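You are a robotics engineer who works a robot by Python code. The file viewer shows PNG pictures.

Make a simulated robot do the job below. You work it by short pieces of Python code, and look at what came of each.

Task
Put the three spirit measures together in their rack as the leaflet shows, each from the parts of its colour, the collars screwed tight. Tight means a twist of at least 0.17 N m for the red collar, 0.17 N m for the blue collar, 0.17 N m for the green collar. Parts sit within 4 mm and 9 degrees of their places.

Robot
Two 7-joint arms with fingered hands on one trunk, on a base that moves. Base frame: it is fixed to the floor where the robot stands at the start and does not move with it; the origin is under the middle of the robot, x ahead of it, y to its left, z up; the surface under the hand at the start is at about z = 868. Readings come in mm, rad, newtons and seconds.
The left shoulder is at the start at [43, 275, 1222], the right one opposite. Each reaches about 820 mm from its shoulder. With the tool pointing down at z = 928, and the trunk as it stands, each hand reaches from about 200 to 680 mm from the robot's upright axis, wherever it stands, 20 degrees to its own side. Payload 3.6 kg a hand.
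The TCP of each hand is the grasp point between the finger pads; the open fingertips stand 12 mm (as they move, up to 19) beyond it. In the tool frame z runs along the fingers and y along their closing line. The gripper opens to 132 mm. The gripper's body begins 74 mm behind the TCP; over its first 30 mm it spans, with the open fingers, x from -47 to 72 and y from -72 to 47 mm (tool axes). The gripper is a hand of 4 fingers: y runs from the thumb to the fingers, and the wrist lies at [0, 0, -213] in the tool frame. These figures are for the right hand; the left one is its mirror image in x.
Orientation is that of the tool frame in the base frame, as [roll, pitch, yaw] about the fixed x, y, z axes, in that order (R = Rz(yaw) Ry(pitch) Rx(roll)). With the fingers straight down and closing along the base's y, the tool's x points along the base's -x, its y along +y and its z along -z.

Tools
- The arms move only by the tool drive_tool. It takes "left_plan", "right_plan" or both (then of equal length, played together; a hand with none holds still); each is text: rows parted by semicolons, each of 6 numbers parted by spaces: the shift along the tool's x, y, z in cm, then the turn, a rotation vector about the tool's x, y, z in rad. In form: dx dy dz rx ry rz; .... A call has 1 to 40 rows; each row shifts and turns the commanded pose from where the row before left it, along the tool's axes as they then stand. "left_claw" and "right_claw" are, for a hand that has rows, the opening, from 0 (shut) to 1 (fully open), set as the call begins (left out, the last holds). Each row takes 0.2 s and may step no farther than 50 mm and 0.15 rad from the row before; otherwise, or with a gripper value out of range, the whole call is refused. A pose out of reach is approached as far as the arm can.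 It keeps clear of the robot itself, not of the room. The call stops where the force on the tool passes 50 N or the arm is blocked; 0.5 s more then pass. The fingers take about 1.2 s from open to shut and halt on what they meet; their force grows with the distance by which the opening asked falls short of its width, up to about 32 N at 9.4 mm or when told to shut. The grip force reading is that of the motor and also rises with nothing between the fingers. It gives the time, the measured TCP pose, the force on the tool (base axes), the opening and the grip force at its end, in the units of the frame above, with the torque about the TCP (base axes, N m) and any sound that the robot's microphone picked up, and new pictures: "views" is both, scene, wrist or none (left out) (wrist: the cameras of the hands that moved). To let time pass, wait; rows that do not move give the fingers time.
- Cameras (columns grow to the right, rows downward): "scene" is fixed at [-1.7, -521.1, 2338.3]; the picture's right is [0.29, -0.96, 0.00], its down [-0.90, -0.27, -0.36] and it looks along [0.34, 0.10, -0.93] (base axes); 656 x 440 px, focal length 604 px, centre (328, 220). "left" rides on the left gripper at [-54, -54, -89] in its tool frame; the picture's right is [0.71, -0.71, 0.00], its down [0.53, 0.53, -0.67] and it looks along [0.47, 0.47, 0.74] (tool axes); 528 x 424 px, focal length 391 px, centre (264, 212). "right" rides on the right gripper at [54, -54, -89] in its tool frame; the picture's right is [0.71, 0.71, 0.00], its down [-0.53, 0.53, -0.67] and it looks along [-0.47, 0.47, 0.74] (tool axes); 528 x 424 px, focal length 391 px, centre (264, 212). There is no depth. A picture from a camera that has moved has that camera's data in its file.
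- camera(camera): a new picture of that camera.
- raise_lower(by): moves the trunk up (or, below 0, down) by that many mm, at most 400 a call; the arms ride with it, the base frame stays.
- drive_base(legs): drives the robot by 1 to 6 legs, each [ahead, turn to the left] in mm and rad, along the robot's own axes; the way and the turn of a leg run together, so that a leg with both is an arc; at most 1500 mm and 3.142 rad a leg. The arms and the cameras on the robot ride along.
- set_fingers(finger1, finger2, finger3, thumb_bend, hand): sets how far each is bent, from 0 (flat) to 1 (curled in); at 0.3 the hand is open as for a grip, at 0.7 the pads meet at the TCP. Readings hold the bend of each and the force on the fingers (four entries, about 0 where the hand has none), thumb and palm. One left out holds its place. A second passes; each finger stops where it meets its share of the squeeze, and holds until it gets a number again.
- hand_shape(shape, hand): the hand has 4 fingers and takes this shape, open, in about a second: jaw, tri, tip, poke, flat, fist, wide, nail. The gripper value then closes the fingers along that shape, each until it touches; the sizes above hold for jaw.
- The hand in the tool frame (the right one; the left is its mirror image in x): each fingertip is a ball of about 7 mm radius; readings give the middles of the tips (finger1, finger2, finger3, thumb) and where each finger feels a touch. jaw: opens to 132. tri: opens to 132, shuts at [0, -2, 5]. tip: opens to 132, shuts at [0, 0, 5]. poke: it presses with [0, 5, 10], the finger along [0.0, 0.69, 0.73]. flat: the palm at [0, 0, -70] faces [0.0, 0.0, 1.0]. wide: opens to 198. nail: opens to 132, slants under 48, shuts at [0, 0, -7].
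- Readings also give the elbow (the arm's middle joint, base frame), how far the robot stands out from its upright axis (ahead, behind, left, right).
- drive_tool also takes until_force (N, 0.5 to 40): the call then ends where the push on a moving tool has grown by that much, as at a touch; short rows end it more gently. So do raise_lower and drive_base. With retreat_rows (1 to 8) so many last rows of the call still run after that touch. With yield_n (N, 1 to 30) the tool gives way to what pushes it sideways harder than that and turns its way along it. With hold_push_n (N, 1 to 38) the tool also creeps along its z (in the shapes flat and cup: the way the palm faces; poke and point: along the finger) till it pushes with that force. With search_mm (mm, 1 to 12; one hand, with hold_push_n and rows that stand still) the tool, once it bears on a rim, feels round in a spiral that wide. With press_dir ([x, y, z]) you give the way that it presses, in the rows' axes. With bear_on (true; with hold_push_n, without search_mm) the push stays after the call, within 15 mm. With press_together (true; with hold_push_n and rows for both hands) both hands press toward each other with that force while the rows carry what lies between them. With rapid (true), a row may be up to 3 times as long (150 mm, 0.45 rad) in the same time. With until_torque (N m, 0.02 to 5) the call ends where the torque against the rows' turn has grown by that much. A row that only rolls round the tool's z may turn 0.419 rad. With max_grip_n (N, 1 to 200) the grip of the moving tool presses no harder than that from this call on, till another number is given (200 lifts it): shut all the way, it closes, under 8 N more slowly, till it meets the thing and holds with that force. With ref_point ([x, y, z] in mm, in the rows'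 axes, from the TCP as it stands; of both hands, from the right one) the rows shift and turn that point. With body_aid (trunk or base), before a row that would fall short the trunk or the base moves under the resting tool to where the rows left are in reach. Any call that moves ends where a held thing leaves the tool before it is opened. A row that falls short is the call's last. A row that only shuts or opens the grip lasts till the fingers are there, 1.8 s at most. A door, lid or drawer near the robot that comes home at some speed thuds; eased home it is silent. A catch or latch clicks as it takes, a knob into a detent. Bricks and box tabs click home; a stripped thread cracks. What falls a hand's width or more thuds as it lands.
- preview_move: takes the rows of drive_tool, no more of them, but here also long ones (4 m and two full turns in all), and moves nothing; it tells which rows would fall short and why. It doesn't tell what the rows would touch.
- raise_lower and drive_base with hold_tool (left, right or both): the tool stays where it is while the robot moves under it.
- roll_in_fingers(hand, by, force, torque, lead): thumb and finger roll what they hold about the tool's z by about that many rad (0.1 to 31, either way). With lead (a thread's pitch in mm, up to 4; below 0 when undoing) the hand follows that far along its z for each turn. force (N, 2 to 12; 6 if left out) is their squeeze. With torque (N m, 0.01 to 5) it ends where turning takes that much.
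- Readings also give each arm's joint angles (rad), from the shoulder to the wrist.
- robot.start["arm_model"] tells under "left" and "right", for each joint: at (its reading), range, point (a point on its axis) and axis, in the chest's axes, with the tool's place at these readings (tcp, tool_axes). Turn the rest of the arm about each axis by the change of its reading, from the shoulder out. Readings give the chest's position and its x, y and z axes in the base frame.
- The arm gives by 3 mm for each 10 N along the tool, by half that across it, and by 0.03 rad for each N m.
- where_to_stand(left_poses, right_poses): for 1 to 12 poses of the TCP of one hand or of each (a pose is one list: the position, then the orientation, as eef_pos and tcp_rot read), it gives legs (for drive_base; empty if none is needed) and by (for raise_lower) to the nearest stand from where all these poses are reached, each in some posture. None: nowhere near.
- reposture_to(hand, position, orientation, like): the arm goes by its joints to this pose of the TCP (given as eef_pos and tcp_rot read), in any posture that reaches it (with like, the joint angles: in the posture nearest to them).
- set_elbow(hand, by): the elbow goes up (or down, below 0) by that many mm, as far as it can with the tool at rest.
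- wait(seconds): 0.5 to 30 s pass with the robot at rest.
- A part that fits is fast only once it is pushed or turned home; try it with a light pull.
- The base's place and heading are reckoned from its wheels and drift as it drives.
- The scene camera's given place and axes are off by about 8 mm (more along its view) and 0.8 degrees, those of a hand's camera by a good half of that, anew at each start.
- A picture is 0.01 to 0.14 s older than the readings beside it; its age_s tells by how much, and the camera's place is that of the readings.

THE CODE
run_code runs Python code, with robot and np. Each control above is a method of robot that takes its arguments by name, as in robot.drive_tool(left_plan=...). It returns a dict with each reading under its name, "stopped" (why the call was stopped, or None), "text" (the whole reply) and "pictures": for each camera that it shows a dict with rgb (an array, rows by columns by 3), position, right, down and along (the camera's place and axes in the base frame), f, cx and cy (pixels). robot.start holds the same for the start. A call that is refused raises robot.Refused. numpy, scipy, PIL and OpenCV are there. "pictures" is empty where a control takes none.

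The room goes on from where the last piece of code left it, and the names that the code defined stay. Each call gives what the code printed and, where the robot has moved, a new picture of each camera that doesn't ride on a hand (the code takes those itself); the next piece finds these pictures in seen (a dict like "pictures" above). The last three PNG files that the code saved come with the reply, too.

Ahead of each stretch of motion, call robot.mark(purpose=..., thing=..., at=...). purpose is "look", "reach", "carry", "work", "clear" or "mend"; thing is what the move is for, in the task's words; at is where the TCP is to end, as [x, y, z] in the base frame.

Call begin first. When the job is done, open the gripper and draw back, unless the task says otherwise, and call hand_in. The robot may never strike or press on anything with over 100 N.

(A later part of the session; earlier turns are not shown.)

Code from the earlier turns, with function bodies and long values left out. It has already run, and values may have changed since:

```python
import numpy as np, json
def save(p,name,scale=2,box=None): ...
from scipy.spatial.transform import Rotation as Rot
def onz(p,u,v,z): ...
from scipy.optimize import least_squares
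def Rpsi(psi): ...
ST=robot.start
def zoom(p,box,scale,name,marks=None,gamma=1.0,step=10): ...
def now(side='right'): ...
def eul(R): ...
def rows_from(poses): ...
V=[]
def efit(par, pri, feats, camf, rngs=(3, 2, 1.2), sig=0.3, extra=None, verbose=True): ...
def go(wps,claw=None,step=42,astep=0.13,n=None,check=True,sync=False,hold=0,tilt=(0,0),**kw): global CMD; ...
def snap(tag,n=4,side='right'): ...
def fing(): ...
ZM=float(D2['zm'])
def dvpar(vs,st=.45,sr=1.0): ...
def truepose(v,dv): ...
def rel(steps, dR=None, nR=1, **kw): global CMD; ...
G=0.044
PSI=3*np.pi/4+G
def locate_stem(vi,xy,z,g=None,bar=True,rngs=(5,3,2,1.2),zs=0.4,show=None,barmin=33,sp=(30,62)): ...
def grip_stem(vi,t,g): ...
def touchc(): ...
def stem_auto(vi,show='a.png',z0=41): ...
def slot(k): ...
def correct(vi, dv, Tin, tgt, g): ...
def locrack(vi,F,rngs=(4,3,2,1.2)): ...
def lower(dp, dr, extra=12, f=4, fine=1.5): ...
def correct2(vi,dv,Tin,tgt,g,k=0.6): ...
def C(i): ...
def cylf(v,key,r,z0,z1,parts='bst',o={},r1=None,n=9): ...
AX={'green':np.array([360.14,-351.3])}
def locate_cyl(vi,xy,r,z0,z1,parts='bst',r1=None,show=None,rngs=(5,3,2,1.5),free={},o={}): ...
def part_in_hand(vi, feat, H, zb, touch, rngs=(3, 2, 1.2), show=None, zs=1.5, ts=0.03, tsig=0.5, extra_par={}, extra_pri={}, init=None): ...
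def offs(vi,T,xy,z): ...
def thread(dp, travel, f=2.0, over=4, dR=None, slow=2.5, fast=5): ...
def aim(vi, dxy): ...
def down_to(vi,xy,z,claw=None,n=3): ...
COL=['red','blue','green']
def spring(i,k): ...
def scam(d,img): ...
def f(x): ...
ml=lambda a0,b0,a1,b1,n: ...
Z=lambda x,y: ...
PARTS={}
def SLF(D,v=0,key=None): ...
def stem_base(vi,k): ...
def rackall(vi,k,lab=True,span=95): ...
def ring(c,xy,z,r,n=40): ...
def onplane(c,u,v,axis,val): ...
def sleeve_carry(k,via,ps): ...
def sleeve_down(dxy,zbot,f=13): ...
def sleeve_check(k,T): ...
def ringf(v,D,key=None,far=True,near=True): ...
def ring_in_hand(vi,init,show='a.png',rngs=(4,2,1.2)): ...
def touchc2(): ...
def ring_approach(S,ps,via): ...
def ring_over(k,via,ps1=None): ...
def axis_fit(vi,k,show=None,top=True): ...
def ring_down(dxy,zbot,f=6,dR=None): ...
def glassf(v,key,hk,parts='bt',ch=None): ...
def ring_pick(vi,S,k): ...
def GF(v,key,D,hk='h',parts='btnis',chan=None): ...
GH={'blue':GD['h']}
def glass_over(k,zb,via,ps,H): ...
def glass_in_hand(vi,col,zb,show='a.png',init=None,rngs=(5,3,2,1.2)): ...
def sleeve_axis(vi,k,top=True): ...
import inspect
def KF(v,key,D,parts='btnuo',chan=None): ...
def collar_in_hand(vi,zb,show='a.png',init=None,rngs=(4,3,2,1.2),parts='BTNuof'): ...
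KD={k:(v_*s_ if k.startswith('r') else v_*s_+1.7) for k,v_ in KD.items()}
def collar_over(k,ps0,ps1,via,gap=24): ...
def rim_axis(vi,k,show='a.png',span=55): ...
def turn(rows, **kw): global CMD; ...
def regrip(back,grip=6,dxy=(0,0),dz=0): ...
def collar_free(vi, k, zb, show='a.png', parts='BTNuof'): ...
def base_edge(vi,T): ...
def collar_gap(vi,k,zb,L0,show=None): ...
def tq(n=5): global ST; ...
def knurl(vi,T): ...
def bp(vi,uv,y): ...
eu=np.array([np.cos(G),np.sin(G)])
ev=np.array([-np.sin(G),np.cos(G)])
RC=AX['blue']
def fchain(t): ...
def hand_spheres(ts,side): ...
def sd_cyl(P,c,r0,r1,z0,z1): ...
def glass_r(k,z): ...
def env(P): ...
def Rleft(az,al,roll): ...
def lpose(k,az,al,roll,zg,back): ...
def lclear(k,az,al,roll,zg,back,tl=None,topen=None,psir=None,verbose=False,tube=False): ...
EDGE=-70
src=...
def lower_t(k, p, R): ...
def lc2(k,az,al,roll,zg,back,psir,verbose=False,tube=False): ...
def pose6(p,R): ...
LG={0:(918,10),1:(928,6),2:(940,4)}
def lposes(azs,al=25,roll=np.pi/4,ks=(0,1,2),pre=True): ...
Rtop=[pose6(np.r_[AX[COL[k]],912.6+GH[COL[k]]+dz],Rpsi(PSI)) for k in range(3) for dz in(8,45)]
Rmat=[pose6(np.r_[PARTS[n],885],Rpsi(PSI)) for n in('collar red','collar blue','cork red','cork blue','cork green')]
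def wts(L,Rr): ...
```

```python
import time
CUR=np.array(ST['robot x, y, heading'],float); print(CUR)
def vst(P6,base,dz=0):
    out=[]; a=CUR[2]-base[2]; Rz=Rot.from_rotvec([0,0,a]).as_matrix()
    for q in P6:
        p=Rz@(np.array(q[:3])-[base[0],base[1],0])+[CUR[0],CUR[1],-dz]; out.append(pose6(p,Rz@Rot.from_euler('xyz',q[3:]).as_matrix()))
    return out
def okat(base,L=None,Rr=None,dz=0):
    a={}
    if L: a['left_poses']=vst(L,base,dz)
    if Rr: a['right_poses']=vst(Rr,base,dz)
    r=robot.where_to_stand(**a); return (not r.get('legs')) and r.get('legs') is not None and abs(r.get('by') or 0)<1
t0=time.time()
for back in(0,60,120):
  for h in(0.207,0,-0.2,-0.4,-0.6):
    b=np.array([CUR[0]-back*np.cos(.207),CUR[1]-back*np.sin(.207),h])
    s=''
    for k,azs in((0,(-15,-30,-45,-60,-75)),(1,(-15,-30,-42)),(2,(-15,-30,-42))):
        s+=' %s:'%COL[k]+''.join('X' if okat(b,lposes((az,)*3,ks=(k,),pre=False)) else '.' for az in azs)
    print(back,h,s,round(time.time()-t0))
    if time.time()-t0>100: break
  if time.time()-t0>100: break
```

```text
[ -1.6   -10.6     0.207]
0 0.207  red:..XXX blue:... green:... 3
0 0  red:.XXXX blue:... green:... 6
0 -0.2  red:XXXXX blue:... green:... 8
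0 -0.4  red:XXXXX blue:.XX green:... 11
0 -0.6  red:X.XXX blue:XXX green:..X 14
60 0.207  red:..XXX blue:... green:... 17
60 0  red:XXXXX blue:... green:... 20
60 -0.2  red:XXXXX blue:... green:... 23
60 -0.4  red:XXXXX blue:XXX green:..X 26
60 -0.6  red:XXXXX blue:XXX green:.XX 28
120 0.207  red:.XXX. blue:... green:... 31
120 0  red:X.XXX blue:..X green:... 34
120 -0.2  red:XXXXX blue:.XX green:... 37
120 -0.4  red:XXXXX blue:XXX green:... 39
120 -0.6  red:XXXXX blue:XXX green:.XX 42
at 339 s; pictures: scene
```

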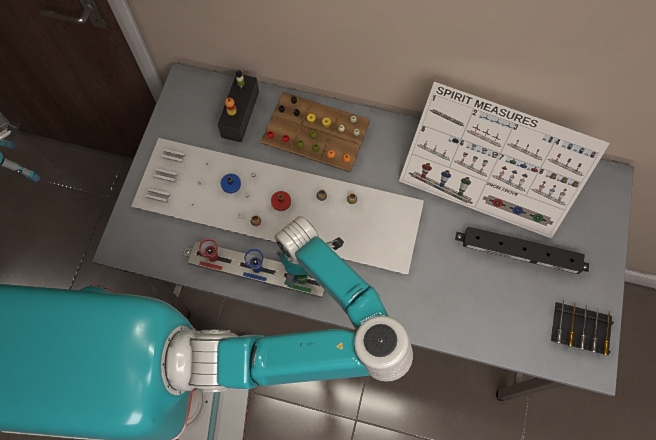

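```python
t0=time.time()
for back in(0,60):
  for h in(-0.55,-0.7,-0.85,-1.0):
    b=np.array([CUR[0]-back*np.cos(.207),CUR[1]-back*np.sin(.207),h])
    s=''
    for k,azs in((0,(-15,-30,-45,-60)),(1,(-15,-30,-42)),(2,(-15,-25,-35,-42))):
        s+=' %s:'%COL[k]+''.join('X' if okat(b,lposes((az,)*3,ks=(k,),pre=True)) else '.' for az in azs)
    s+=' right tops:'+''.join('X' if okat(b,None,[q]) else '.' for q in Rtop)+' mat:'+''.join('X' if okat(b,None,[q]) else '.' for q in Rmat)
    print(back,h,s,round(time.time()-t0))
```

```text
0 -0.55  red:.... blue:.XX green:...X right tops:..XXX. mat:..... 6
0 -0.7  red:.... blue:.XX green:..XX right tops:...... mat:..... 12
0 -0.85  red:.... blue:XX. green:.XXX right tops:...... mat:..... 18
0 -1.0  red:.... blue:X.. green:XXXX right tops:...... mat:..... 24
60 -0.55  red:...X blue:XXX green:..XX right tops:...... mat:..... 32
60 -0.7  red:.... blue:XXX green:.XXX right tops:...... mat:..... 37
60 -0.85  red:.... blue:XXX green:XXXX right tops:...... mat:..... 42
60 -1.0  red:.... blue:XXX green:XXXX right tops:...... mat:..... 48
at 339 s; pictures: scene
```

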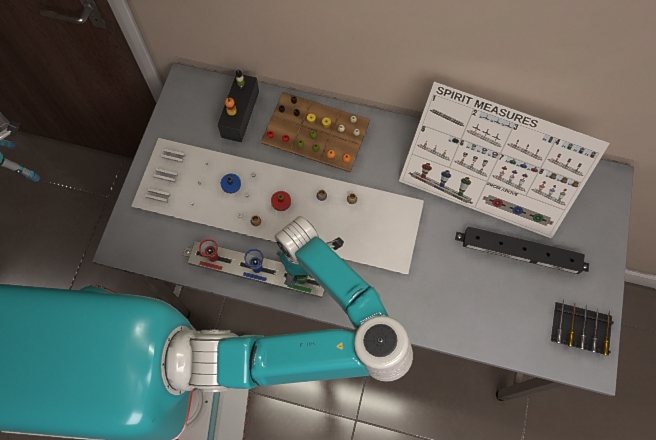

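```python
b=np.array([CUR[0],CUR[1],-0.7])
for q in (Rtop[0],Rtop[2],Rtop[4]):
    qq=vst([q],b); print(np.round(qq[0],2),robot.where_to_stand(right_poses=qq)['text'].replace('\n',' | '))
AM=robot.start['arm_model']
def fk(side,q):
    m=AM[side]; R=np.eye(3); t=np.zeros(3); pts=[]
    for i in range(7):
        pt=np.array(m['point'][i]); ax=np.array(m['axis'][i]); pts.append(R@pt+t)
        Ri=Rot.from_rotvec(ax/np.linalg.norm(ax)*(q[i]-m['at'][i])).as_matrix(); t=R@(pt-Ri@pt)+t; R=R@Ri
    return R@np.array(m['tcp'])+t,R@np.array(m['tool_axes']).T,np.array(pts)
CP=np.array(ST['chest position']); CA=np.array(ST['chest axes']).T
for side in('left','right'):
    p,R,pts=fk(side,ST[side+'_joint angles']); print(side,(CA@p+CP).round(1),ST[side+'_eef_pos'],Rot.from_matrix(CA@R).as_euler('xyz').round(3),ST[side+'_tcp_rot'],(CA@pts[3]+CP).round(0),ST[side+'_elbow'])
print(AM['right']['range'])
```

```text
[301.3  199.1  961.6   -3.14   0.     0.17] legs: [[0.0, -1.571], [-75.0, 0.0], [0.0, 1.571]] | by: 0.0
[395.   132.2  973.6   -3.14   0.     0.17] legs: [[0.0, -1.571], [-75.0, 0.0], [0.0, 1.571]] | by: 0.0
[490.    64.7  991.    -3.14   0.     0.17] legs: [[0.0, 0.262]] | by: 0.0
left [ 329.4  321.5 1130.5] [330.1, 321.4, 1127.6] [-3.14   0.001 -2.93 ] [-3.141, 0.003, -2.93] [ 140.  534. 1288.] [141.8, 529.6, 1288.0]
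right [ 360.3 -349.   983.9] [361.5, -349.4, 981.8] [-3.131  0.007 -1.78 ] [-3.133, 0.005, -1.779] [ 184. -568. 1275.] [187.6, -568.5, 1272.9]
[[-1.15192, 2.96706], [-0.40143, 2.56563], [-2.56563, 2.56563], [0.03491, 2.51327], [-2.86234, 2.86234], [-2.00713, 2.00713], [-3.00197, 3.00197]]
at 339 s; pictures: scene
```

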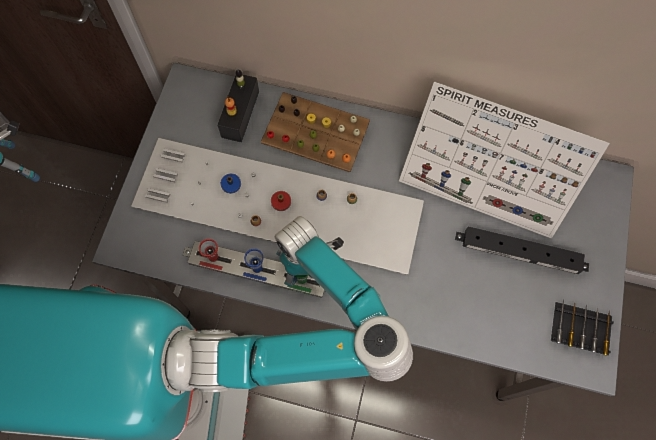

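```python
def chestT(base,dz=0):
    Rz=Rot.from_rotvec([0,0,base[2]-CUR[2]]).as_matrix(); return Rz@(CP-[CUR[0],CUR[1],0])+[base[0],base[1],dz],Rz@CA
def iks(side,q6,base,dz=0,q0=None,n=10,seed=0):
    cp,ca=chestT(base,dz); pt=ca.T@(np.array(q6[:3])-cp); Rt=ca.T@Rot.from_euler('xyz',q6[3:]).as_matrix(); rg=np.array(AM[side]['range']); out=[]
    q=np.array(q0 if q0 is not None else ST[side+'_joint angles'])
    for j3 in np.linspace(-2.2,0.6,n):
        def f(x):
            qq=np.r_[x[:2],j3,x[2:]]; p,R,_=fk(side,qq); return np.r_[(p-pt)/200,Rot.from_matrix(R@Rt.T).as_rotvec()]
        lo,hi=np.delete(rg[:,0],2).copy(),np.delete(rg[:,1],2).copy(); lo[5],hi[5]=-7,7
        s=least_squares(f,np.clip(np.delete(q,2),lo+.01,hi-.01),bounds=(lo,hi),max_nfev=40)
        if s.cost<1e-7:
            qq=np.r_[s.x[:2],j3,s.x[2:]]; pts=fk(side,qq)[2]; out.append((qq,pts[3],ca@pts[3]+cp))
    return out
b=np.array([CUR[0],CUR[1],-0.7])
for nm,q in(('green',Rtop[4]),('red',Rtop[0])):
    for qq,e,ew in iks('right',q,b): print(nm,qq.round(2),e.round(0))
def preview_to(side,q6):
    p0,R0=now(side); R1=Rot.from_euler('xyz',q6[3:]).as_matrix(); 
    return robot.preview_move(**{side+'_plan':rows_from([(p0,R0),(np.array(q6[:3]),R1)])})['text']
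for q in(Rtop[5],Rtop[1]): print(preview_to('right',vst([q],b)[0])[:700]); print()
```

```text
green [ 2.07  0.31 -2.2   1.28 -0.67  0.96 -0.64] [ 318. -213.  153.]
green [ 1.89  0.41 -1.89  1.29 -1.04  1.13 -0.47] [ 338. -253.  115.]
green [ 1.7   0.44 -1.58  1.29 -1.34  1.34 -0.38] [ 349. -277.   67.]
green [ 1.51  0.41 -1.27  1.29 -1.61  1.56 -0.36] [ 352. -286.   12.]
green [ 1.33  0.31 -0.96  1.28 -1.89  1.78 -0.4 ] [ 346. -276.  -45.]
green [ 1.18  0.16 -0.64  1.27 -2.23  2.   -0.52] [ 329. -248.  -96.]
red [ 2.39 -0.19 -2.2   1.29 -0.27  0.79 -0.42] [226. -59. 158.]
red [ 2.11 -0.05 -1.89  1.3  -0.9   0.97 -0.07] [ 284. -106.  123.]
red [ 1.83 -0.   -1.58  1.3  -1.34  1.25  0.09] [ 318. -138.   60.]
red [ 1.54 -0.05 -1.27  1.3  -1.71  1.57  0.1 ] [ 323. -150.  -17.]
red [ 1.27 -0.18 -0.96  1.29 -2.12  1.87 -0.01] [ 297. -139.  -94.]
every row is in reach
right fingertips at the last pose, as now bent (base frame): [[523.0, 67.0, 1013.0], [498.0, 33.0, 1013.0], [465.0, 58.0, 1014.0], [489.0, 91.0, 1013.0]]

every row is in reach
right fingertips at the last pose, as now bent (base frame): [[336.0, 203.0, 986.0], [311.0, 169.0, 986.0], [277.0, 194.0, 987.0], [301.0, 227.0, 986.0]]
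at 339 s; pictures: scene
```

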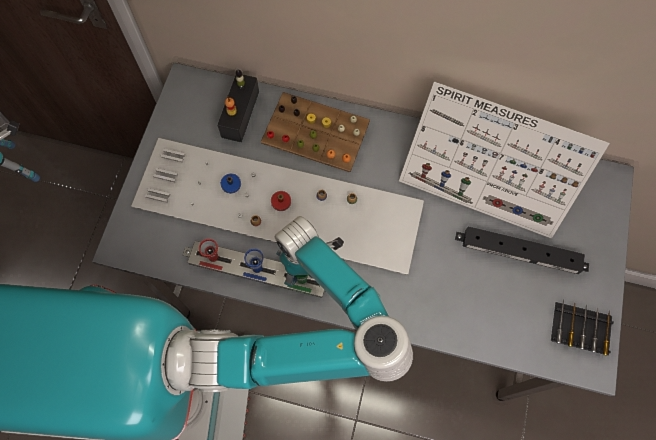

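```python
def P2(q6): return (np.array(q6[:3],float),Rot.from_euler('xyz',q6[3:]).as_matrix())
def both_prev(base,k,azd,al=25,roll=np.pi/4,psr=None,dz=0,short=True,lg=None):
    az=np.radians(azd); p,R,t=lpose(k,az,np.radians(al),roll,*(lg or LG[k])); top=912.6+GH[COL[k]]
    ps=(az+np.pi if psr is None else psr)
    L=vst([pose6(p-R[:,2]*70+[0,0,100],R),pose6(p-R[:,2]*60,R),pose6(p,R),pose6(p,R)],base,dz)
    Rr=vst([pose6(np.r_[AX[COL[k]],top+70],Rpsi(ps)),pose6(np.r_[AX[COL[k]],top+8],Rpsi(ps)),pose6(np.r_[AX[COL[k]],top+8],Rpsi(ps)),pose6(np.r_[AX[COL[k]],top+8],Rpsi(ps-.4))],base,dz)
    try: t=robot.preview_move(left_plan=rows_from([now('left')]+[P2(q) for q in L]),right_plan=rows_from([now('right')]+[P2(q) for q in Rr]))['text']
    except robot.Refused as e: t='refused '+str(e)
    return t
b=np.array([CUR[0],CUR[1],-0.7])
for k,az in((2,-35),(1,-35),(0,-55)):
    print(COL[k],both_prev(b,k,az)[:900]); print()
```

```text
green every row is in reach
left fingertips at the last pose, as now bent (base frame): [[515.0, 16.0, 965.0], [485.0, 115.0, 965.0], [443.0, 102.0, 871.0], [474.0, 3.0, 871.0]]
right fingertips at the last pose, as now bent (base frame): [[523.0, 59.0, 976.0], [490.0, 33.0, 977.0], [465.0, 66.0, 977.0], [497.0, 91.0, 976.0]]

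blue left hand would fall short: row 1, 2, 3, 4 (row 1: the arm would meet the robot's body; short by 28.0 mm and 0.157 rad; another posture of the arm reaches the last pose; with body_aid the robot looks for a place from which the rows are in reach)
left fingertips at the last pose, as now bent (base frame): [[419.0, 84.0, 955.0], [389.0, 182.0, 954.0], [347.0, 170.0, 861.0], [377.0, 71.0, 861.0]]
right fingertips at the last pose, as now bent (base frame): [[428.0, 128.0, 960.0], [395.0, 101.0, 960.0], [370.0, 134.0, 961.0], [402.0, 160.0, 959.0]]

red left hand would fall short: row 1, 2, 3, 4 (row 1: joint 4 at its end (1 is at the shoulder); short by 126.0 mm and 0.977 rad; the last pose is in reach with the trunk moved by 50.0 mm; with body_aid the robot looks for a place from which the rows are in reach)
right hand would fall short: row 1, 2, 3, 4 (row 1: the arm would meet the other arm; short by 52.0 mm and 0.157 rad; another posture of the arm reaches the last pose; with body_aid the robot looks for a place from which the rows are in reach)
left fingertips at the last pose, as now bent (base frame): [[305.0, 146.0, 947.0], [310.0, 249.0, 947.0], [267.0, 251.0, 853.0], [261.0, 148.0, 853.0]]
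right fingertips at the last pose, as now bent (base frame): [[332.0, 185.0, 949.0], [292.0, 172.0, 950.0], [279.0, 211.0, 950.0], [318.0, 225.0, 948.0]]
at 339 s; pictures: scene
```

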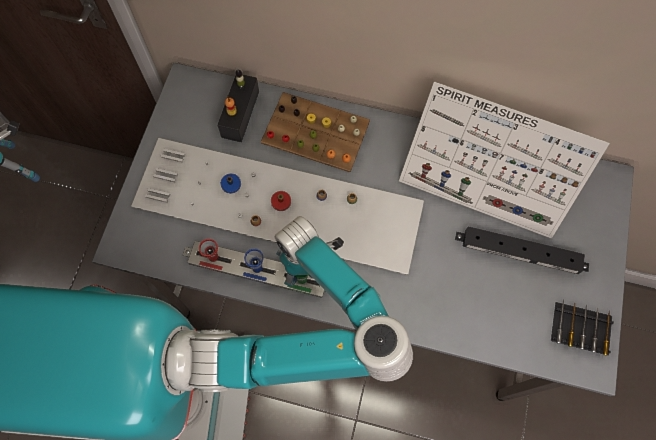

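```python
robot.mark(purpose='clear',thing='green collar',at=[361,-350,1035])
CMD=None
r=rel([(0,0,3.5)]*2,claw=0.6)
xy=PARTS['collar blue']; PB=4.3; p0=eul(CMD[1])[2]; print(p0,CMD[0])
robot.mark(purpose='reach',thing='blue collar',at=[*xy,881])
x,y=CMD[0][:2]
r=go([(x,y,1010,p0+.2),(x+8,y+3,1032,p0+.5),(x+50,y+30,1036,p0+.95),(490,-210,1010,p0+1.9),(xy[0]-8,xy[1]-16,960,PB-.25),(xy[0],xy[1],926,PB)],step=36,astep=0.145)
v=snap('blue collar hover'); vi=len(V)-1; save(v,'b.png',2); print(ST['right_joint angles'])
def collar_mat(vi,xy):
    par=dict(c=np.array(xy,float),dz=0.)
    F=KF(vi,'c',KD,'btnuof')
    d,info=efit(dict(c=par['c']),dict(c=(par['c'].copy(),4)),F,lambda d,v:C(v),rngs=(8,5,3,2,1.2)); print('collar',d['c'].round(2))
    m=info['marks'][vi][0]; x0,y0=m.min(0)-15; x1,y1=m.max(0)+15
    zoom(V[vi],(x0,y0,x1,y1),4,'a.png',info['marks'][vi],0.6); return d['c']
cxy=collar_mat(vi,xy)
```

```text
t 340.2 stop None | pos [358.8, -349.8, 979.7] tilt [ 0.0006 -0.006 ] psi 1.3556 | F [0.5, 0.3, 0.1] T [0.03, -0.02, 0.0] w 61.0 gf 0.0
1.3543253213199749 [ 359.63523806 -350.38344371  979.36117458]
t 345.4 stop None | pos [554.1, -92.2, 925.5] tilt [-0.0016 -0.002 ] psi -1.9836 | F [0.0, 0.4, 0.7] T [0.0, -0.01, 0.0] w 78.5 gf 0.1
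view 103 blue collar hover tool [554.13 -92.17 925.63] [-0.0017 -0.0024  4.3004] err [-0.45 -0.97 -0.37]
[1.161, 0.695, -1.045, 1.414, -1.831, 1.602, -1.63]
n 143 med|r| 0.245 rms 0.315 cost 54.8
collar [554.39 -91.6 ]
at 345 s; pictures: scene, b.png, a.png
```

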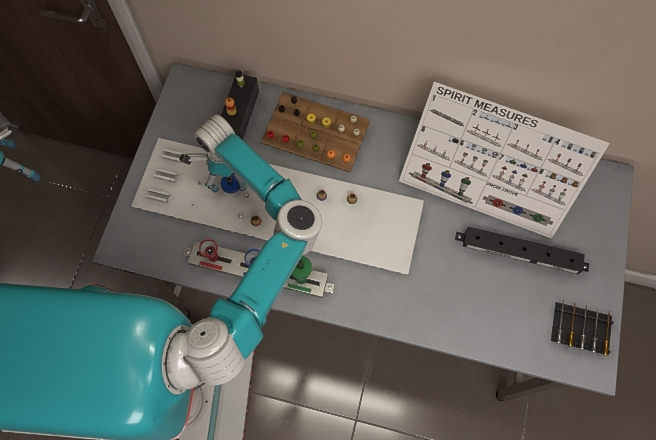

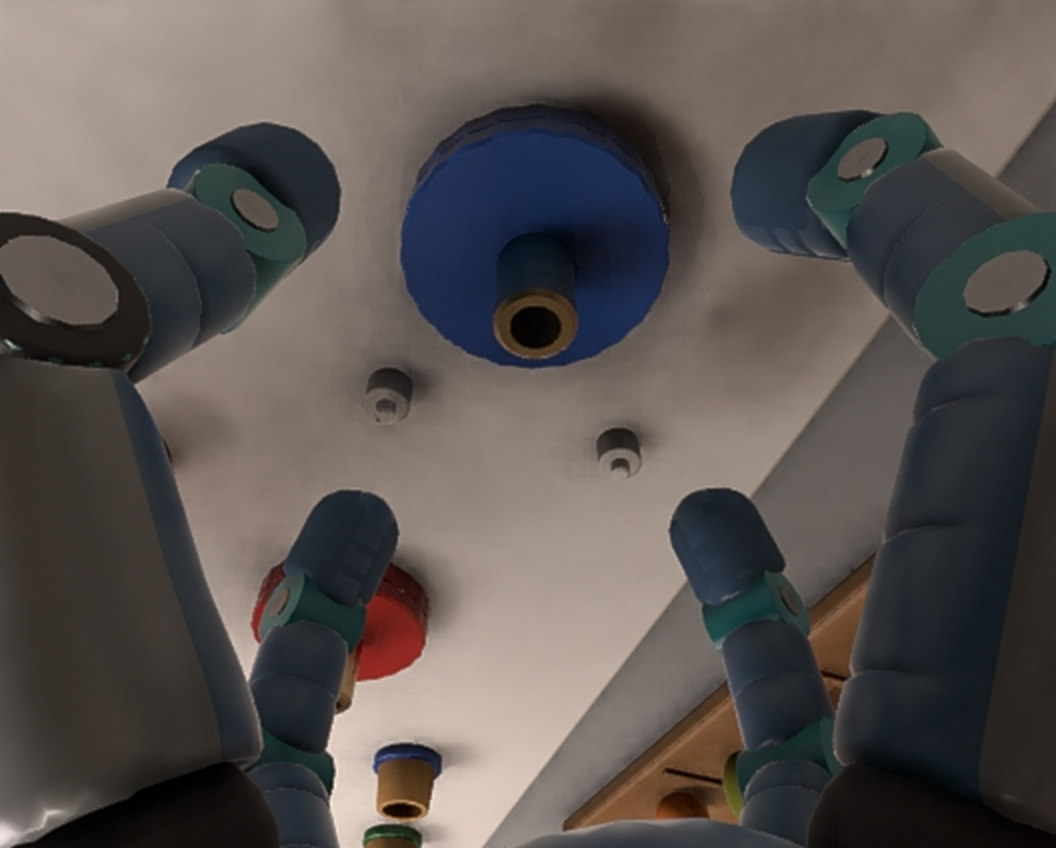

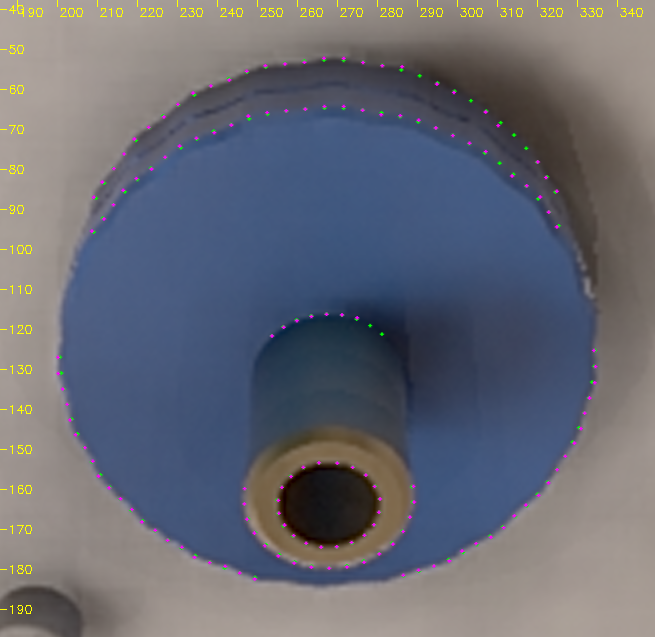

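```python
pegs=[onz(C(103),194.5,194,ZM)[:2],onz(C(103),309,224,ZM)[:2]]
for pg in pegs: dd=pg-cxy; print(pg.round(1),np.linalg.norm(dd).round(1),np.degrees(np.arctan2(dd[1],dd[0])).round(0)%360)
for ps in (4.3,4.2,4.1):
  for t in(46,39):
    S,Rr,Lb=hand_spheres([t]*4,'right'); W=S@Rpsi(ps).T+np.r_[cxy,882]
    print(ps,t,[ (sd_cyl(W,pg,5.5,5.5,867,884)-Rr).min().round(1) for pg in pegs])
```

```text
[ 536.8 -144.6] 55.9 252.0
[ 598.1 -142.5] 67.1 311.0
4.3 46 [np.float64(-7.0), np.float64(15.5)]
4.3 39 [np.float64(-3.7), np.float64(16.4)]
4.2 46 [np.float64(-2.8), np.float64(10.5)]
4.2 39 [np.float64(-1.0), np.float64(12.0)]
4.1 46 [np.float64(2.1), np.float64(6.0)]
4.1 39 [np.float64(2.9), np.float64(8.2)]
at 345 s; pictures: none, as the robot has not moved
```

```python
dxy=aim(103,cxy-V[103]['tp'][:2]); x,y=CMD[0][:2]+dxy; print(dxy)
r=go([(x,y,908,4.82),(x,y,895,4.9),(x,y,882.2,4.9)],claw=0.47,step=14,astep=0.14)
print(ST['right_fingertips'],ST['right_finger forces'])
r=rel([(0,0,0)],claw=0,max_grip_n=7); fing()
v=snap('blue collar grip'); vi=len(V)-1; save(v,'b.png',2)
T=collar_in_hand(vi,V[vi]['tp'][2]-ZM)
```

```text
[ 0.21831273 -0.49226393]
t 347.3 stop None | pos [555.9, -92.1, 881.4] tilt [-0.0016 -0.003 ] psi -1.3816 | F [-0.4, 0.7, 0.3] T [0.02, 0.0, 0.0] w 61.9 gf 0.2
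[[37.1, -0.5, 5.9], [-0.1, 37.0, 4.9], [-38.2, -0.2, 5.2], [-0.5, -36.8, 4.8]] [0.0, 0.0, 0.0, 0.0, 0.0, 0.0]
t 348.4 stop None | pos [555.8, -92.1, 881.6] tilt [-0.0016 -0.003 ] psi -1.3826 | F [0.2, -0.2, -0.1] T [0.02, -0.01, 0.01] w 48.1 gf 6.8
  > right_mean force: [-0.5, 0.03, 0.28]
tips [[31.3, 0.1, 5.5], [0.0, 32.4, 4.7], [-31.2, -0.2, 4.6], [-0.8, -31.4, 5.5]] touch [[26.4, -0.8, 4.9], [1.1, 27.4, 4.9], [-27.3, -0.3, 4.9], [-2.5, -26.5, 4.5]] ff [2.8, 3.1, 2.4, 0.1, 3.4, 0.0]
view 104 blue collar grip tool [555.59 -92.41 882.07] [-0.0004 -0.0024  4.9011] err [ 0.79 -0.72 -0.13]
n 111 med|r| 0.245 rms 0.399 cost 54.0
bottom [ 0.76  0.44 17.95] [0.04 0.04 0.05] tilt [0.0007 0.0011] [0.0013 0.0012] top [  0.72   0.42 -18.49] touch [-0.45  0.45  7.6 ] {}
at 348 s; pictures: scene, b.png, a.png
```

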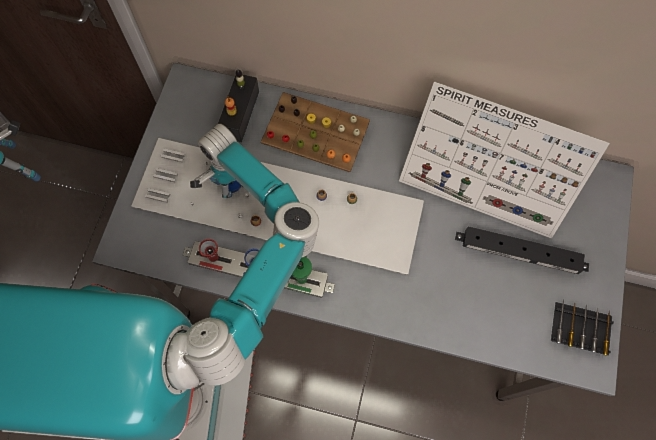

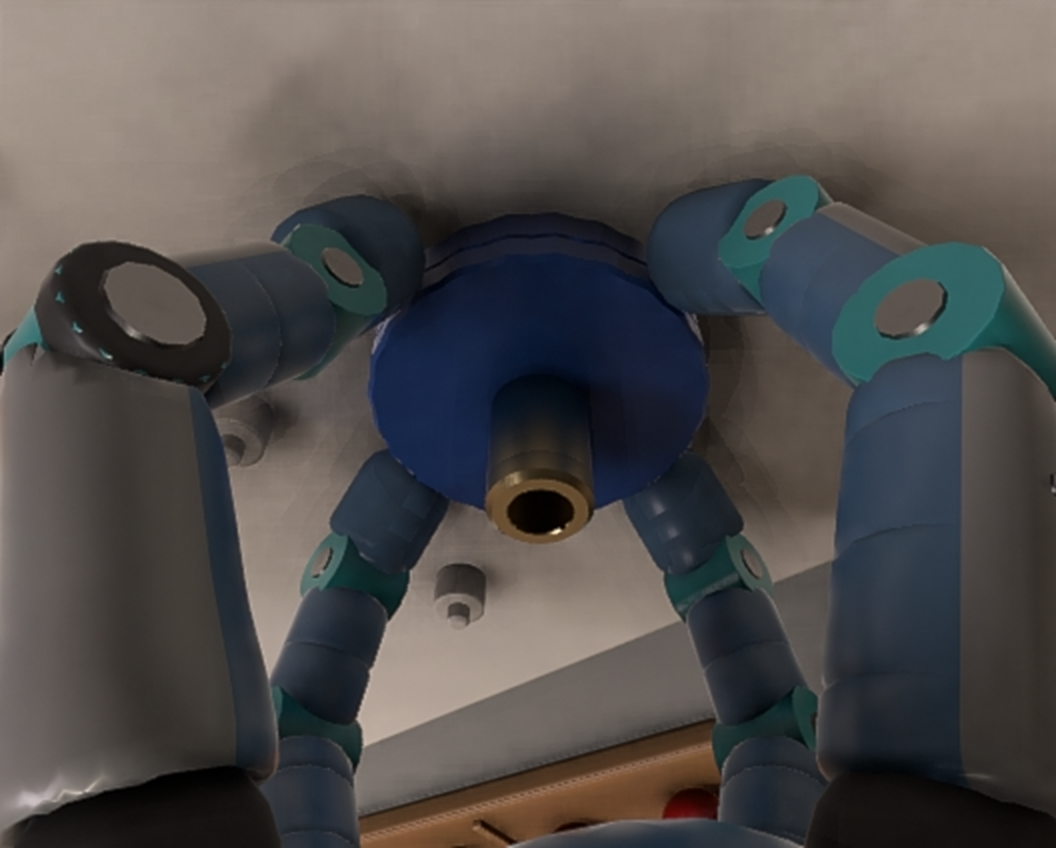

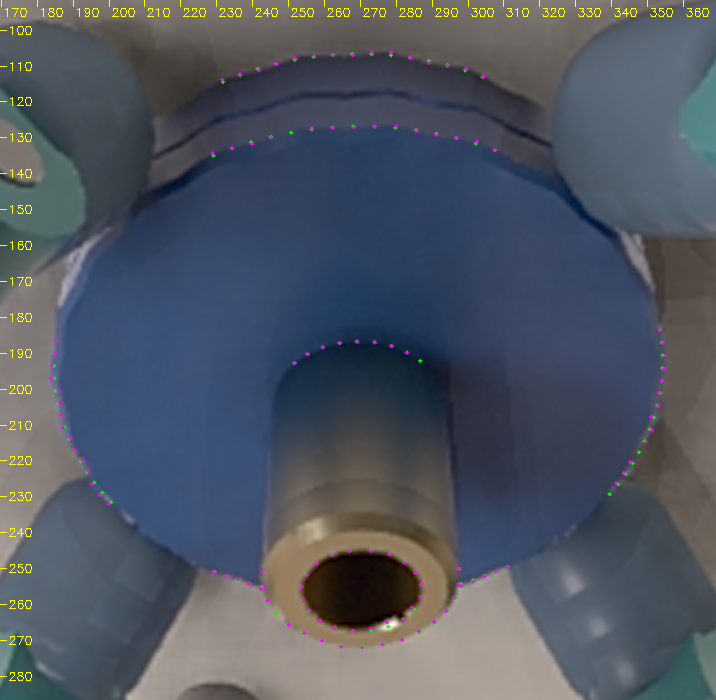

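```python
vi=collar_over(1,4.9,5.75,[(470,-165,995,.55)],gap=21)
T=collar_in_hand(vi,17.5,show=None)
locrack(vi,rackall(vi,1))
c=rim_axis(vi,1); sleeve_axis(vi,1); dp,ax=offs(vi,T,c,962.8); print(dp)
```

```text
t 351.1 stop None | pos [355.3, -235.5, 1001.4] tilt [-0.0026  0.    ] psi -0.5306 | F [-0.4, 0.5, -0.3] T [0.03, 0.03, 0.0] w 48.8 gf 6.8
tips [[31.3, 0.1, 5.5], [0.1, 30.6, 4.6], [-29.5, -0.5, 4.7], [0.2, -30.0, 5.1]] touch [[25.7, -0.2, 4.7], [1.5, 27.2, 5.0], [-26.6, -0.4, 4.8], [-1.3, -25.2, 5.0]] ff [5.8, 6.0, 5.9, 0.1, 6.4, 0.1]
[0.974, 1.412, -0.876, 2.45, -1.541, 1.571, -2.712] [5.585, -0.175]
view 105 collar over tool [ 355.71 -235.46 1001.36] [-0.0015 -0.0013 -0.5314] err [ 0.01 -0.46 -0.2 ]
n 104 med|r| 0.251 rms 0.378 cost 47.7
bottom [ 0.66  0.62 17.32] [0.04 0.04 0.05] tilt [-0.     -0.0005] [0.0013 0.0012] top [  0.67   0.62 -19.12] touch [-0.45  1.    7.68] {}
n 74 med|r| 0.258 rms 0.506 cost 47.3
dv [-1.63 -0.57  0.17  0.31  0.66 -0.93]
n 38 med|r| 0.334 rms 0.416 cost 21.5
rim [ 354.68 -235.33] dz 0.11 [0.14 0.06] vs [ 355.2 -235. ]
n 25 med|r| 0.19 rms 0.471 cost 12.8
sleeve [ 354.55 -234.77] vs [ 355.2 -235. ]
part bottom [ 353.82 -235.19  984.21] axis [-0.0001  0.0019  1.    ] target [ 354.68 -235.33]
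[  0.85554405  -0.14043492 -21.41024462]
at 351 s; pictures: scene, b.png, a.png
```

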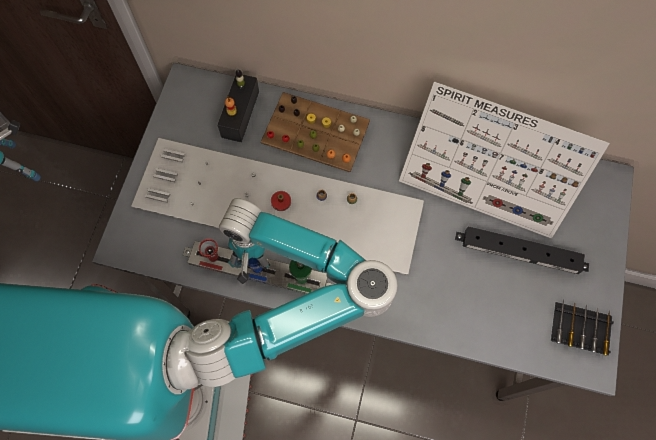

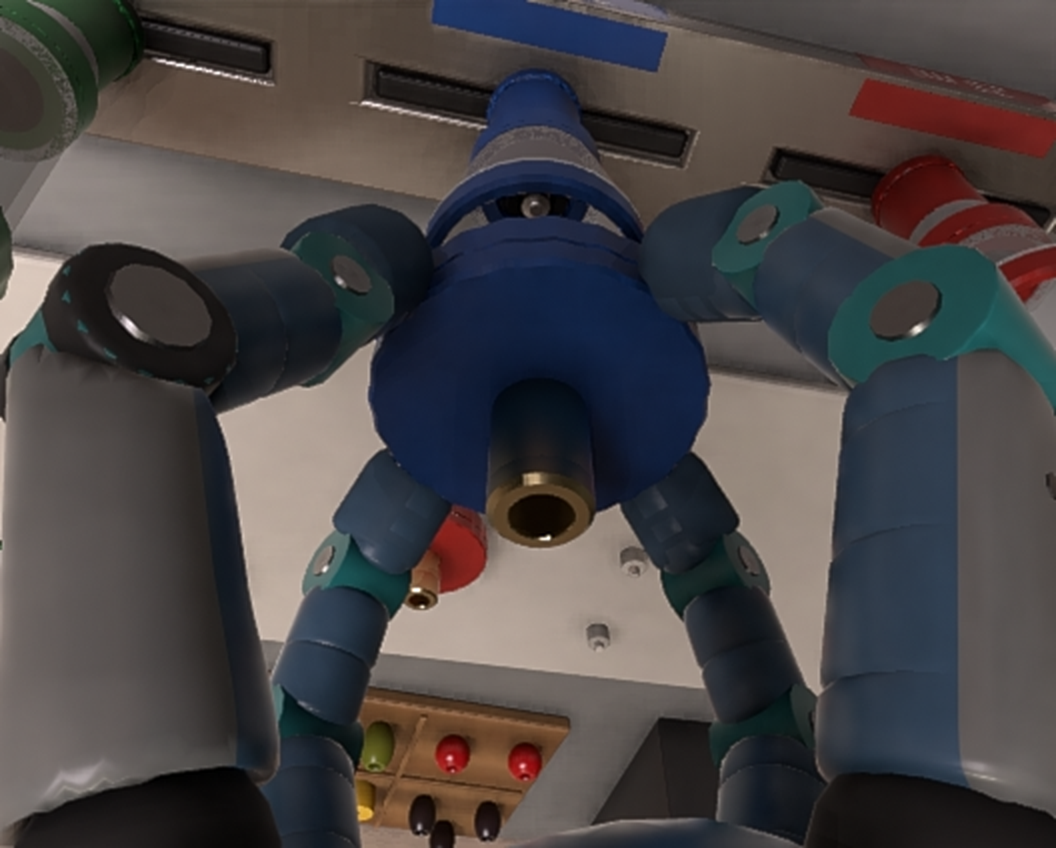

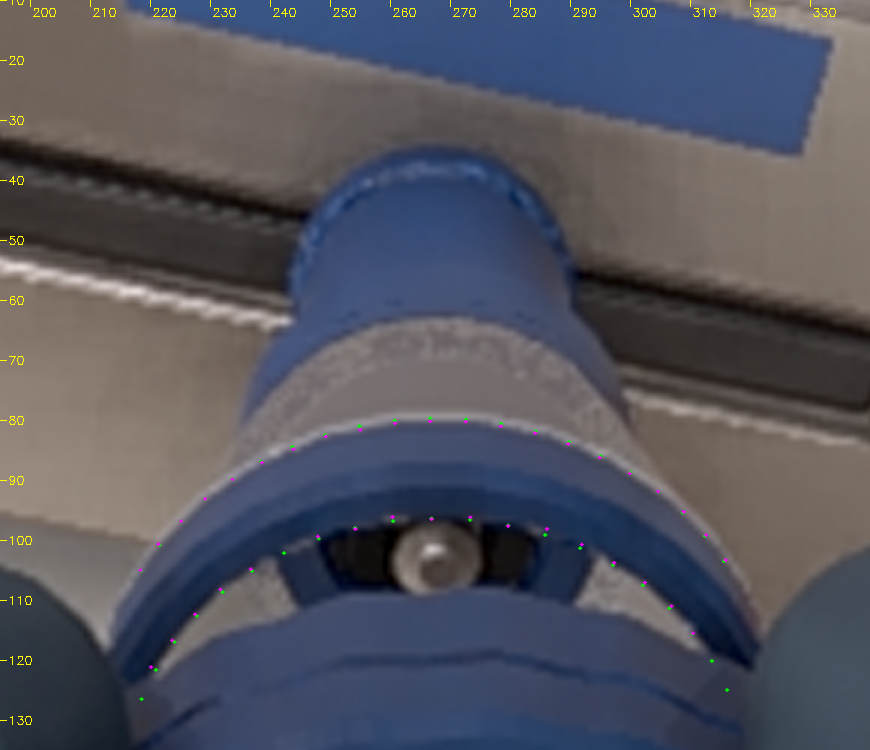

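```python
r=rel([(0.3,0,-9),(0.2,0,-7.5)])
v=snap('collar near'); vi=len(V)-1
T=collar_in_hand(vi,17.3,show=None)
locrack(vi,rackall(vi,1)); c2=sleeve_axis(vi,1); dp,ax=offs(vi,T,c,962.8); print(dp)
```

```text
t 351.8 stop None | pos [357.6, -234.9, 985.0] tilt [-0.0046  0.001 ] psi -0.5306 | F [0.7, -0.7, -0.2] T [0.02, 0.0, -0.01] w 48.8 gf 7.0
view 106 collar near tool [ 357.38 -234.96  985.8 ] [-0.0042  0.0004 -0.5311] err [1.18 0.04 0.74]
n 104 med|r| 0.254 rms 0.363 cost 45.8
bottom [ 0.62  0.63 17.32] [0.04 0.04 0.05] tilt [-0.     -0.0011] [0.0013 0.0012] top [  0.66   0.63 -19.11] touch [0.2  0.9  7.88] {}
n 74 med|r| 0.325 rms 0.475 cost 50.4
dv [-1.63 -0.2   0.88  0.14  0.24  1.78]
n 24 med|r| 0.165 rms 0.538 cost 16.0
sleeve [ 354.65 -234.68] vs [ 355.2 -235. ]
part bottom [ 355.49 -234.37  969.35] axis [0.0017 0.0039 1.    ] target [ 354.68 -235.33]
[-0.81281127 -0.96877871 -6.55310967]
at 352 s; pictures: scene
```

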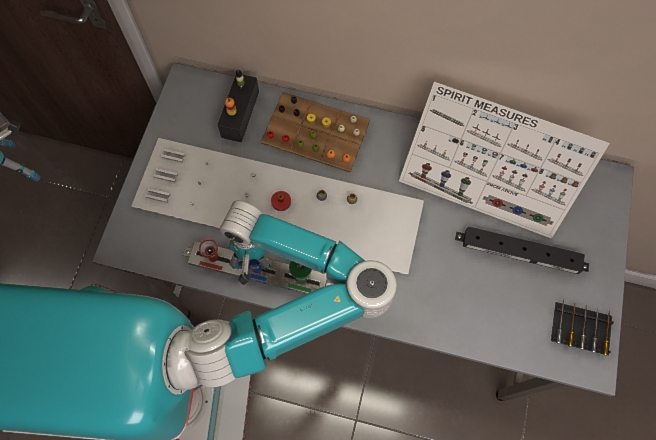

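```python
r=rel([(-0.8,-0.8,-2.5)]+[(0,0,-1.2)]*12,until_force=3.5); fing()
v=snap('collar touch'); vi=len(V)-1; save(v,'b.png',2)
T,d=collar_gap(vi,1,17,50.4,show='a.png')
```

```text
t 354.0 stop stopped in row 8 (right hand): the force on the tool changed by as much as was asked; the commanded pose now lies on the row's line, as far along as the tool got | pos [355.9, -236.9, 977.0] tilt [-0.0026  0.    ] psi -0.5306 | F [0.2, -0.2, 3.2] T [0.0, 0.01, 0.03] w 48.3 gf 7.3
  > stopped in row 8 (right hand): the force on the tool changed by as much as was asked; the commanded pose now lies on the row's line, as far along as the tool got
tips [[30.8, -0.1, 4.8], [0.1, 30.6, 4.6], [-29.5, -0.5, 4.7], [0.2, -30.0, 5.1]] touch [[25.6, -0.3, 4.6], [1.1, 26.8, 4.2], [-26.0, 0.1, 5.4], [-1.1, -26.4, 5.2]] ff [6.3, 6.4, 5.9, 0.0, 6.4, 0.0]
view 107 collar touch tool [ 356.15 -236.15  977.73] [-0.0018 -0.0001 -0.5316] err None
107 [ 0.49  0.58 17.02] [ 0.0005 -0.0028 -1.    ] {'L': np.float64(50.512), 'k': array([0.003, 0.003])} 0.13 [9, 9, 25, 27] engaged 2.45
at 354 s; pictures: scene, b.png, a.png
```

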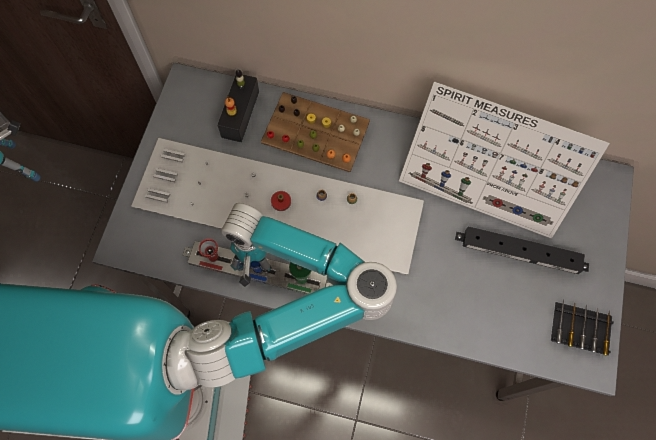

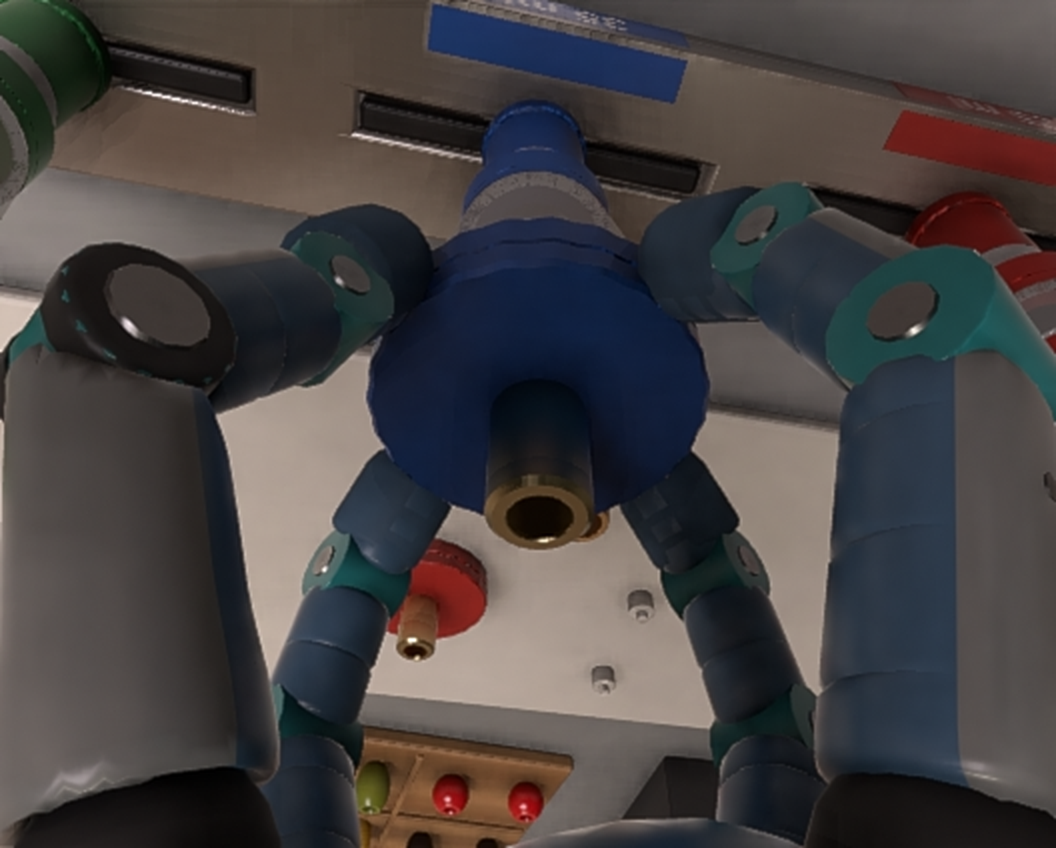

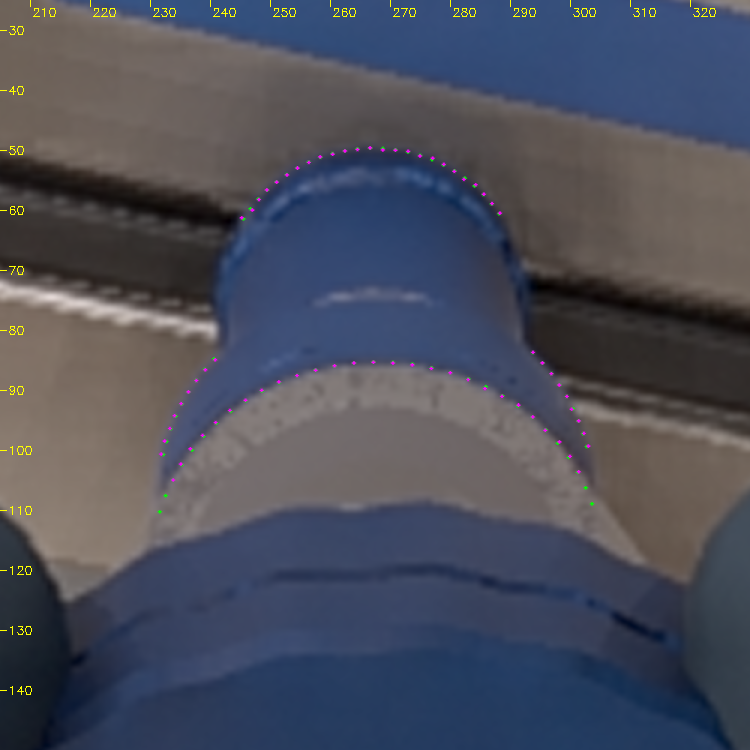

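```python
def stroke(k,L0,first=False):
    room=ST['right_joint angles'][6]; tot=min(2.86-room,5.65)
    A=[0.12,0.15,0.18,0.22] if first else [0.15,0.28]
    n=int(np.ceil((tot-sum(A)-0.18)/0.33)); A=A+[(tot-sum(A)-0.18)/n]*n+[0.18]
    r=turn([(0,0,0,a) for a in A],hold_push_n=3,until_torque=0.16,max_grip_n=7)
    v=snap('stroke'); T,d=collar_gap(len(V)-1,k,16,L0); return r,d['L']
def again(k,L0,dz=1.0):
    vi=regrip(ST['right_joint angles'][6]+2.78,dz=dz)
    T,d=collar_gap(vi,k,16.3,L0)
    sh=V[vi]['tR']@np.r_[T[0][:2]-[0,.35],0]*0.6
    r=rel([(sh[0],sh[1],0)],claw=0,max_grip_n=7); return d['L']
robot.mark(purpose='work',thing='blue collar',at=[355.5,-235.5,972])
r,L=stroke(1,48.7,True)
assert r['stopped'] is None and 47.8<L<49.5
L=again(1,L)
r,L=stroke(1,L-1.8)
save(V[-1],'b.png',2)
```

```text
t 358.5 stop None | pos [355.4, -237.2, 975.5] tilt [ 0.0016 -0.004 ] psi 0.1746 | F [0.4, 0.0, 1.9] T [0.0, 0.03, 0.06] w 48.6 gf 7.2
j7 2.848 [0.175, -5.76]
view 108 stroke tool [ 355.98 -236.45  975.89] [ 0.0011 -0.0042  0.1747] err None
108 [ 0.82 -0.45 18.51] [-0.0552  0.0809 -0.9952] {'L': np.float64(48.699), 'k': array([-0.014,  0.028])} 0.21 [1, 0, 7, 23] engaged 4.26
t 362.8 stop None | pos [354.9, -237.3, 976.0] tilt [-0.0006  0.004 ] psi -0.4786 | F [0.4, 0.0, 0.7] T [0.0, -0.02, 0.01] w 63.1 gf 0.1
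j7 -2.779 [5.76, -0.175]
view 109 regrip open tool [ 355.68 -236.25  976.07] [ 0.0006  0.0026 -0.4783] err [-0.23  0.09  0.31]
109 [ 0.53  0.13 17.4 ] [ 0.0003 -0.0026 -1.    ] {'L': np.float64(48.775), 'k': array([0.004, 0.004])} 0.12 [9, 9, 25, 28] engaged 4.18
t 364.2 stop None | pos [356.7, -236.6, 975.0] tilt [0.0006 0.003 ] psi -0.4806 | F [0.4, -0.4, -0.2] T [0.01, -0.01, 0.01] w 48.3 gf 6.7
t 368.6 stop None | pos [355.6, -236.2, 972.5] tilt [-0.0036  0.002 ] psi 0.1656 | F [-0.4, 0.1, 2.6] T [-0.04, 0.0, 0.04] w 47.5 gf 7.2
j7 2.855 [0.175, -5.76]
view 110 stroke tool [ 355.36 -235.94  973.1 ] [-0.003   0.0017  0.1644] err None
110 [-0.08  0.34 17.  ] [-0.0018 -0.0076 -1.    ] {'L': np.float64(46.886), 'k': array([0.002, 0.001])} 0.12 [9, 9, 22, 27] engaged 6.07
at 369 s; pictures: scene, b.png
```

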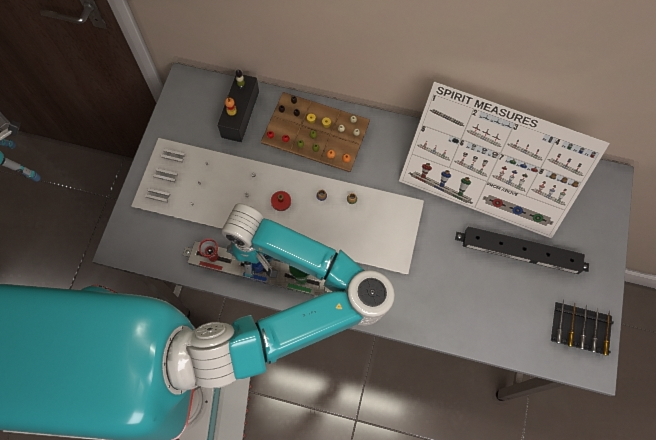

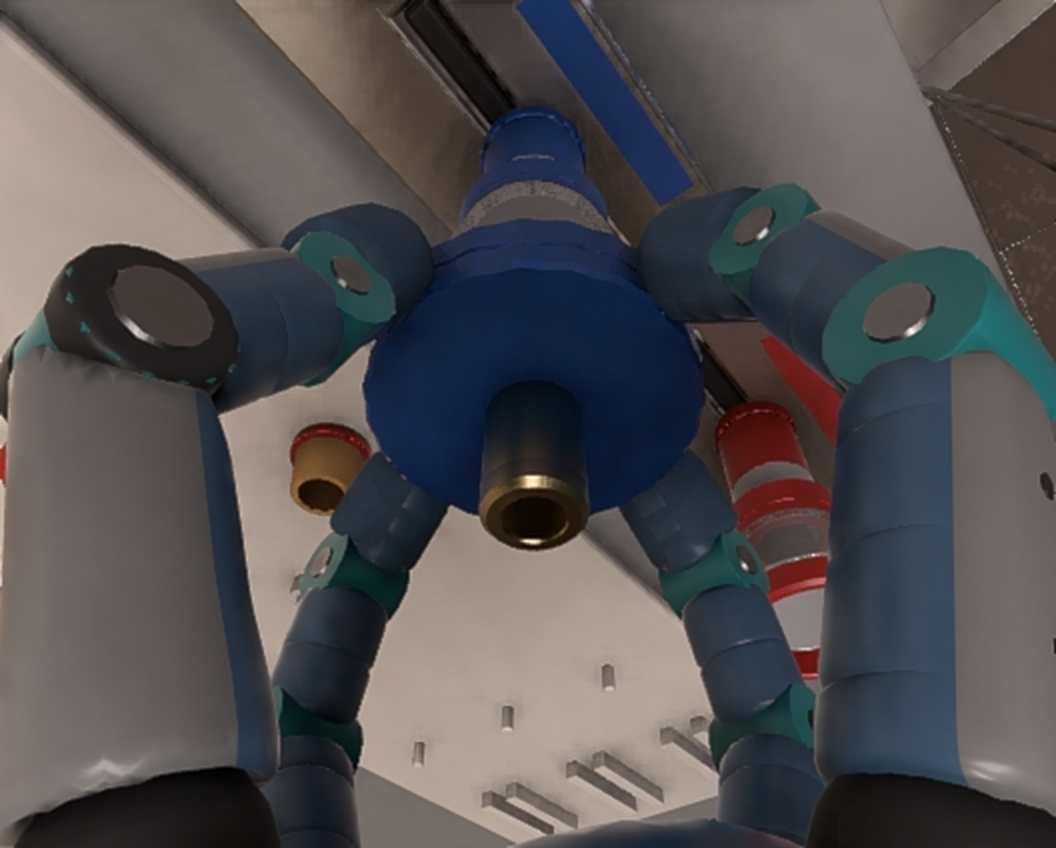

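```python
L=again(1,L,dz=0.5)
r,L=stroke(1,L-1.8)
save(V[-1],'b.png',2)
```

```text
t 372.9 stop None | pos [355.8, -236.3, 972.1] tilt [0.0016 0.001 ] psi -0.4746 | F [-0.7, -1.0, -1.1] T [0.01, 0.0, 0.03] w 62.8 gf 0.0
j7 -2.779 [5.76, -0.175]
view 111 regrip open tool [ 356.27 -236.31  972.62] [ 0.0012  0.0005 -0.4748] err [ 1.27  0.   -0.82]
111 [ 0.66  0.16 16.62] [-0.0032 -0.0024 -1.    ] {'L': np.float64(46.862), 'k': array([0.003, 0.002])} 0.11 [9, 9, 24, 26] engaged 6.1
t 373.9 stop None | pos [355.2, -237.4, 973.5] tilt [ 0.0016 -0.001 ] psi -0.4796 | F [0.2, 0.0, -0.2] T [0.02, -0.01, 0.0] w 47.0 gf 7.3
t 378.2 stop None | pos [354.9, -237.5, 970.0] tilt [-0.0016  0.    ] psi 0.1726 | F [0.8, 0.6, 1.8] T [-0.04, -0.01, 0.03] w 47.9 gf 6.9
j7 2.843 [0.175, -5.76]
view 112 stroke tool [ 355.48 -237.04  970.08] [-0.0015 -0.0004  0.1723] err None
112 [-0.1   0.78 15.96] [ 0.003  -0.0116 -0.9999] {'L': np.float64(44.951), 'k': array([ 0.006, -0.003])} 0.11 [9, 9, 25, 29] engaged 8.01
at 378 s; pictures: scene, b.png
```

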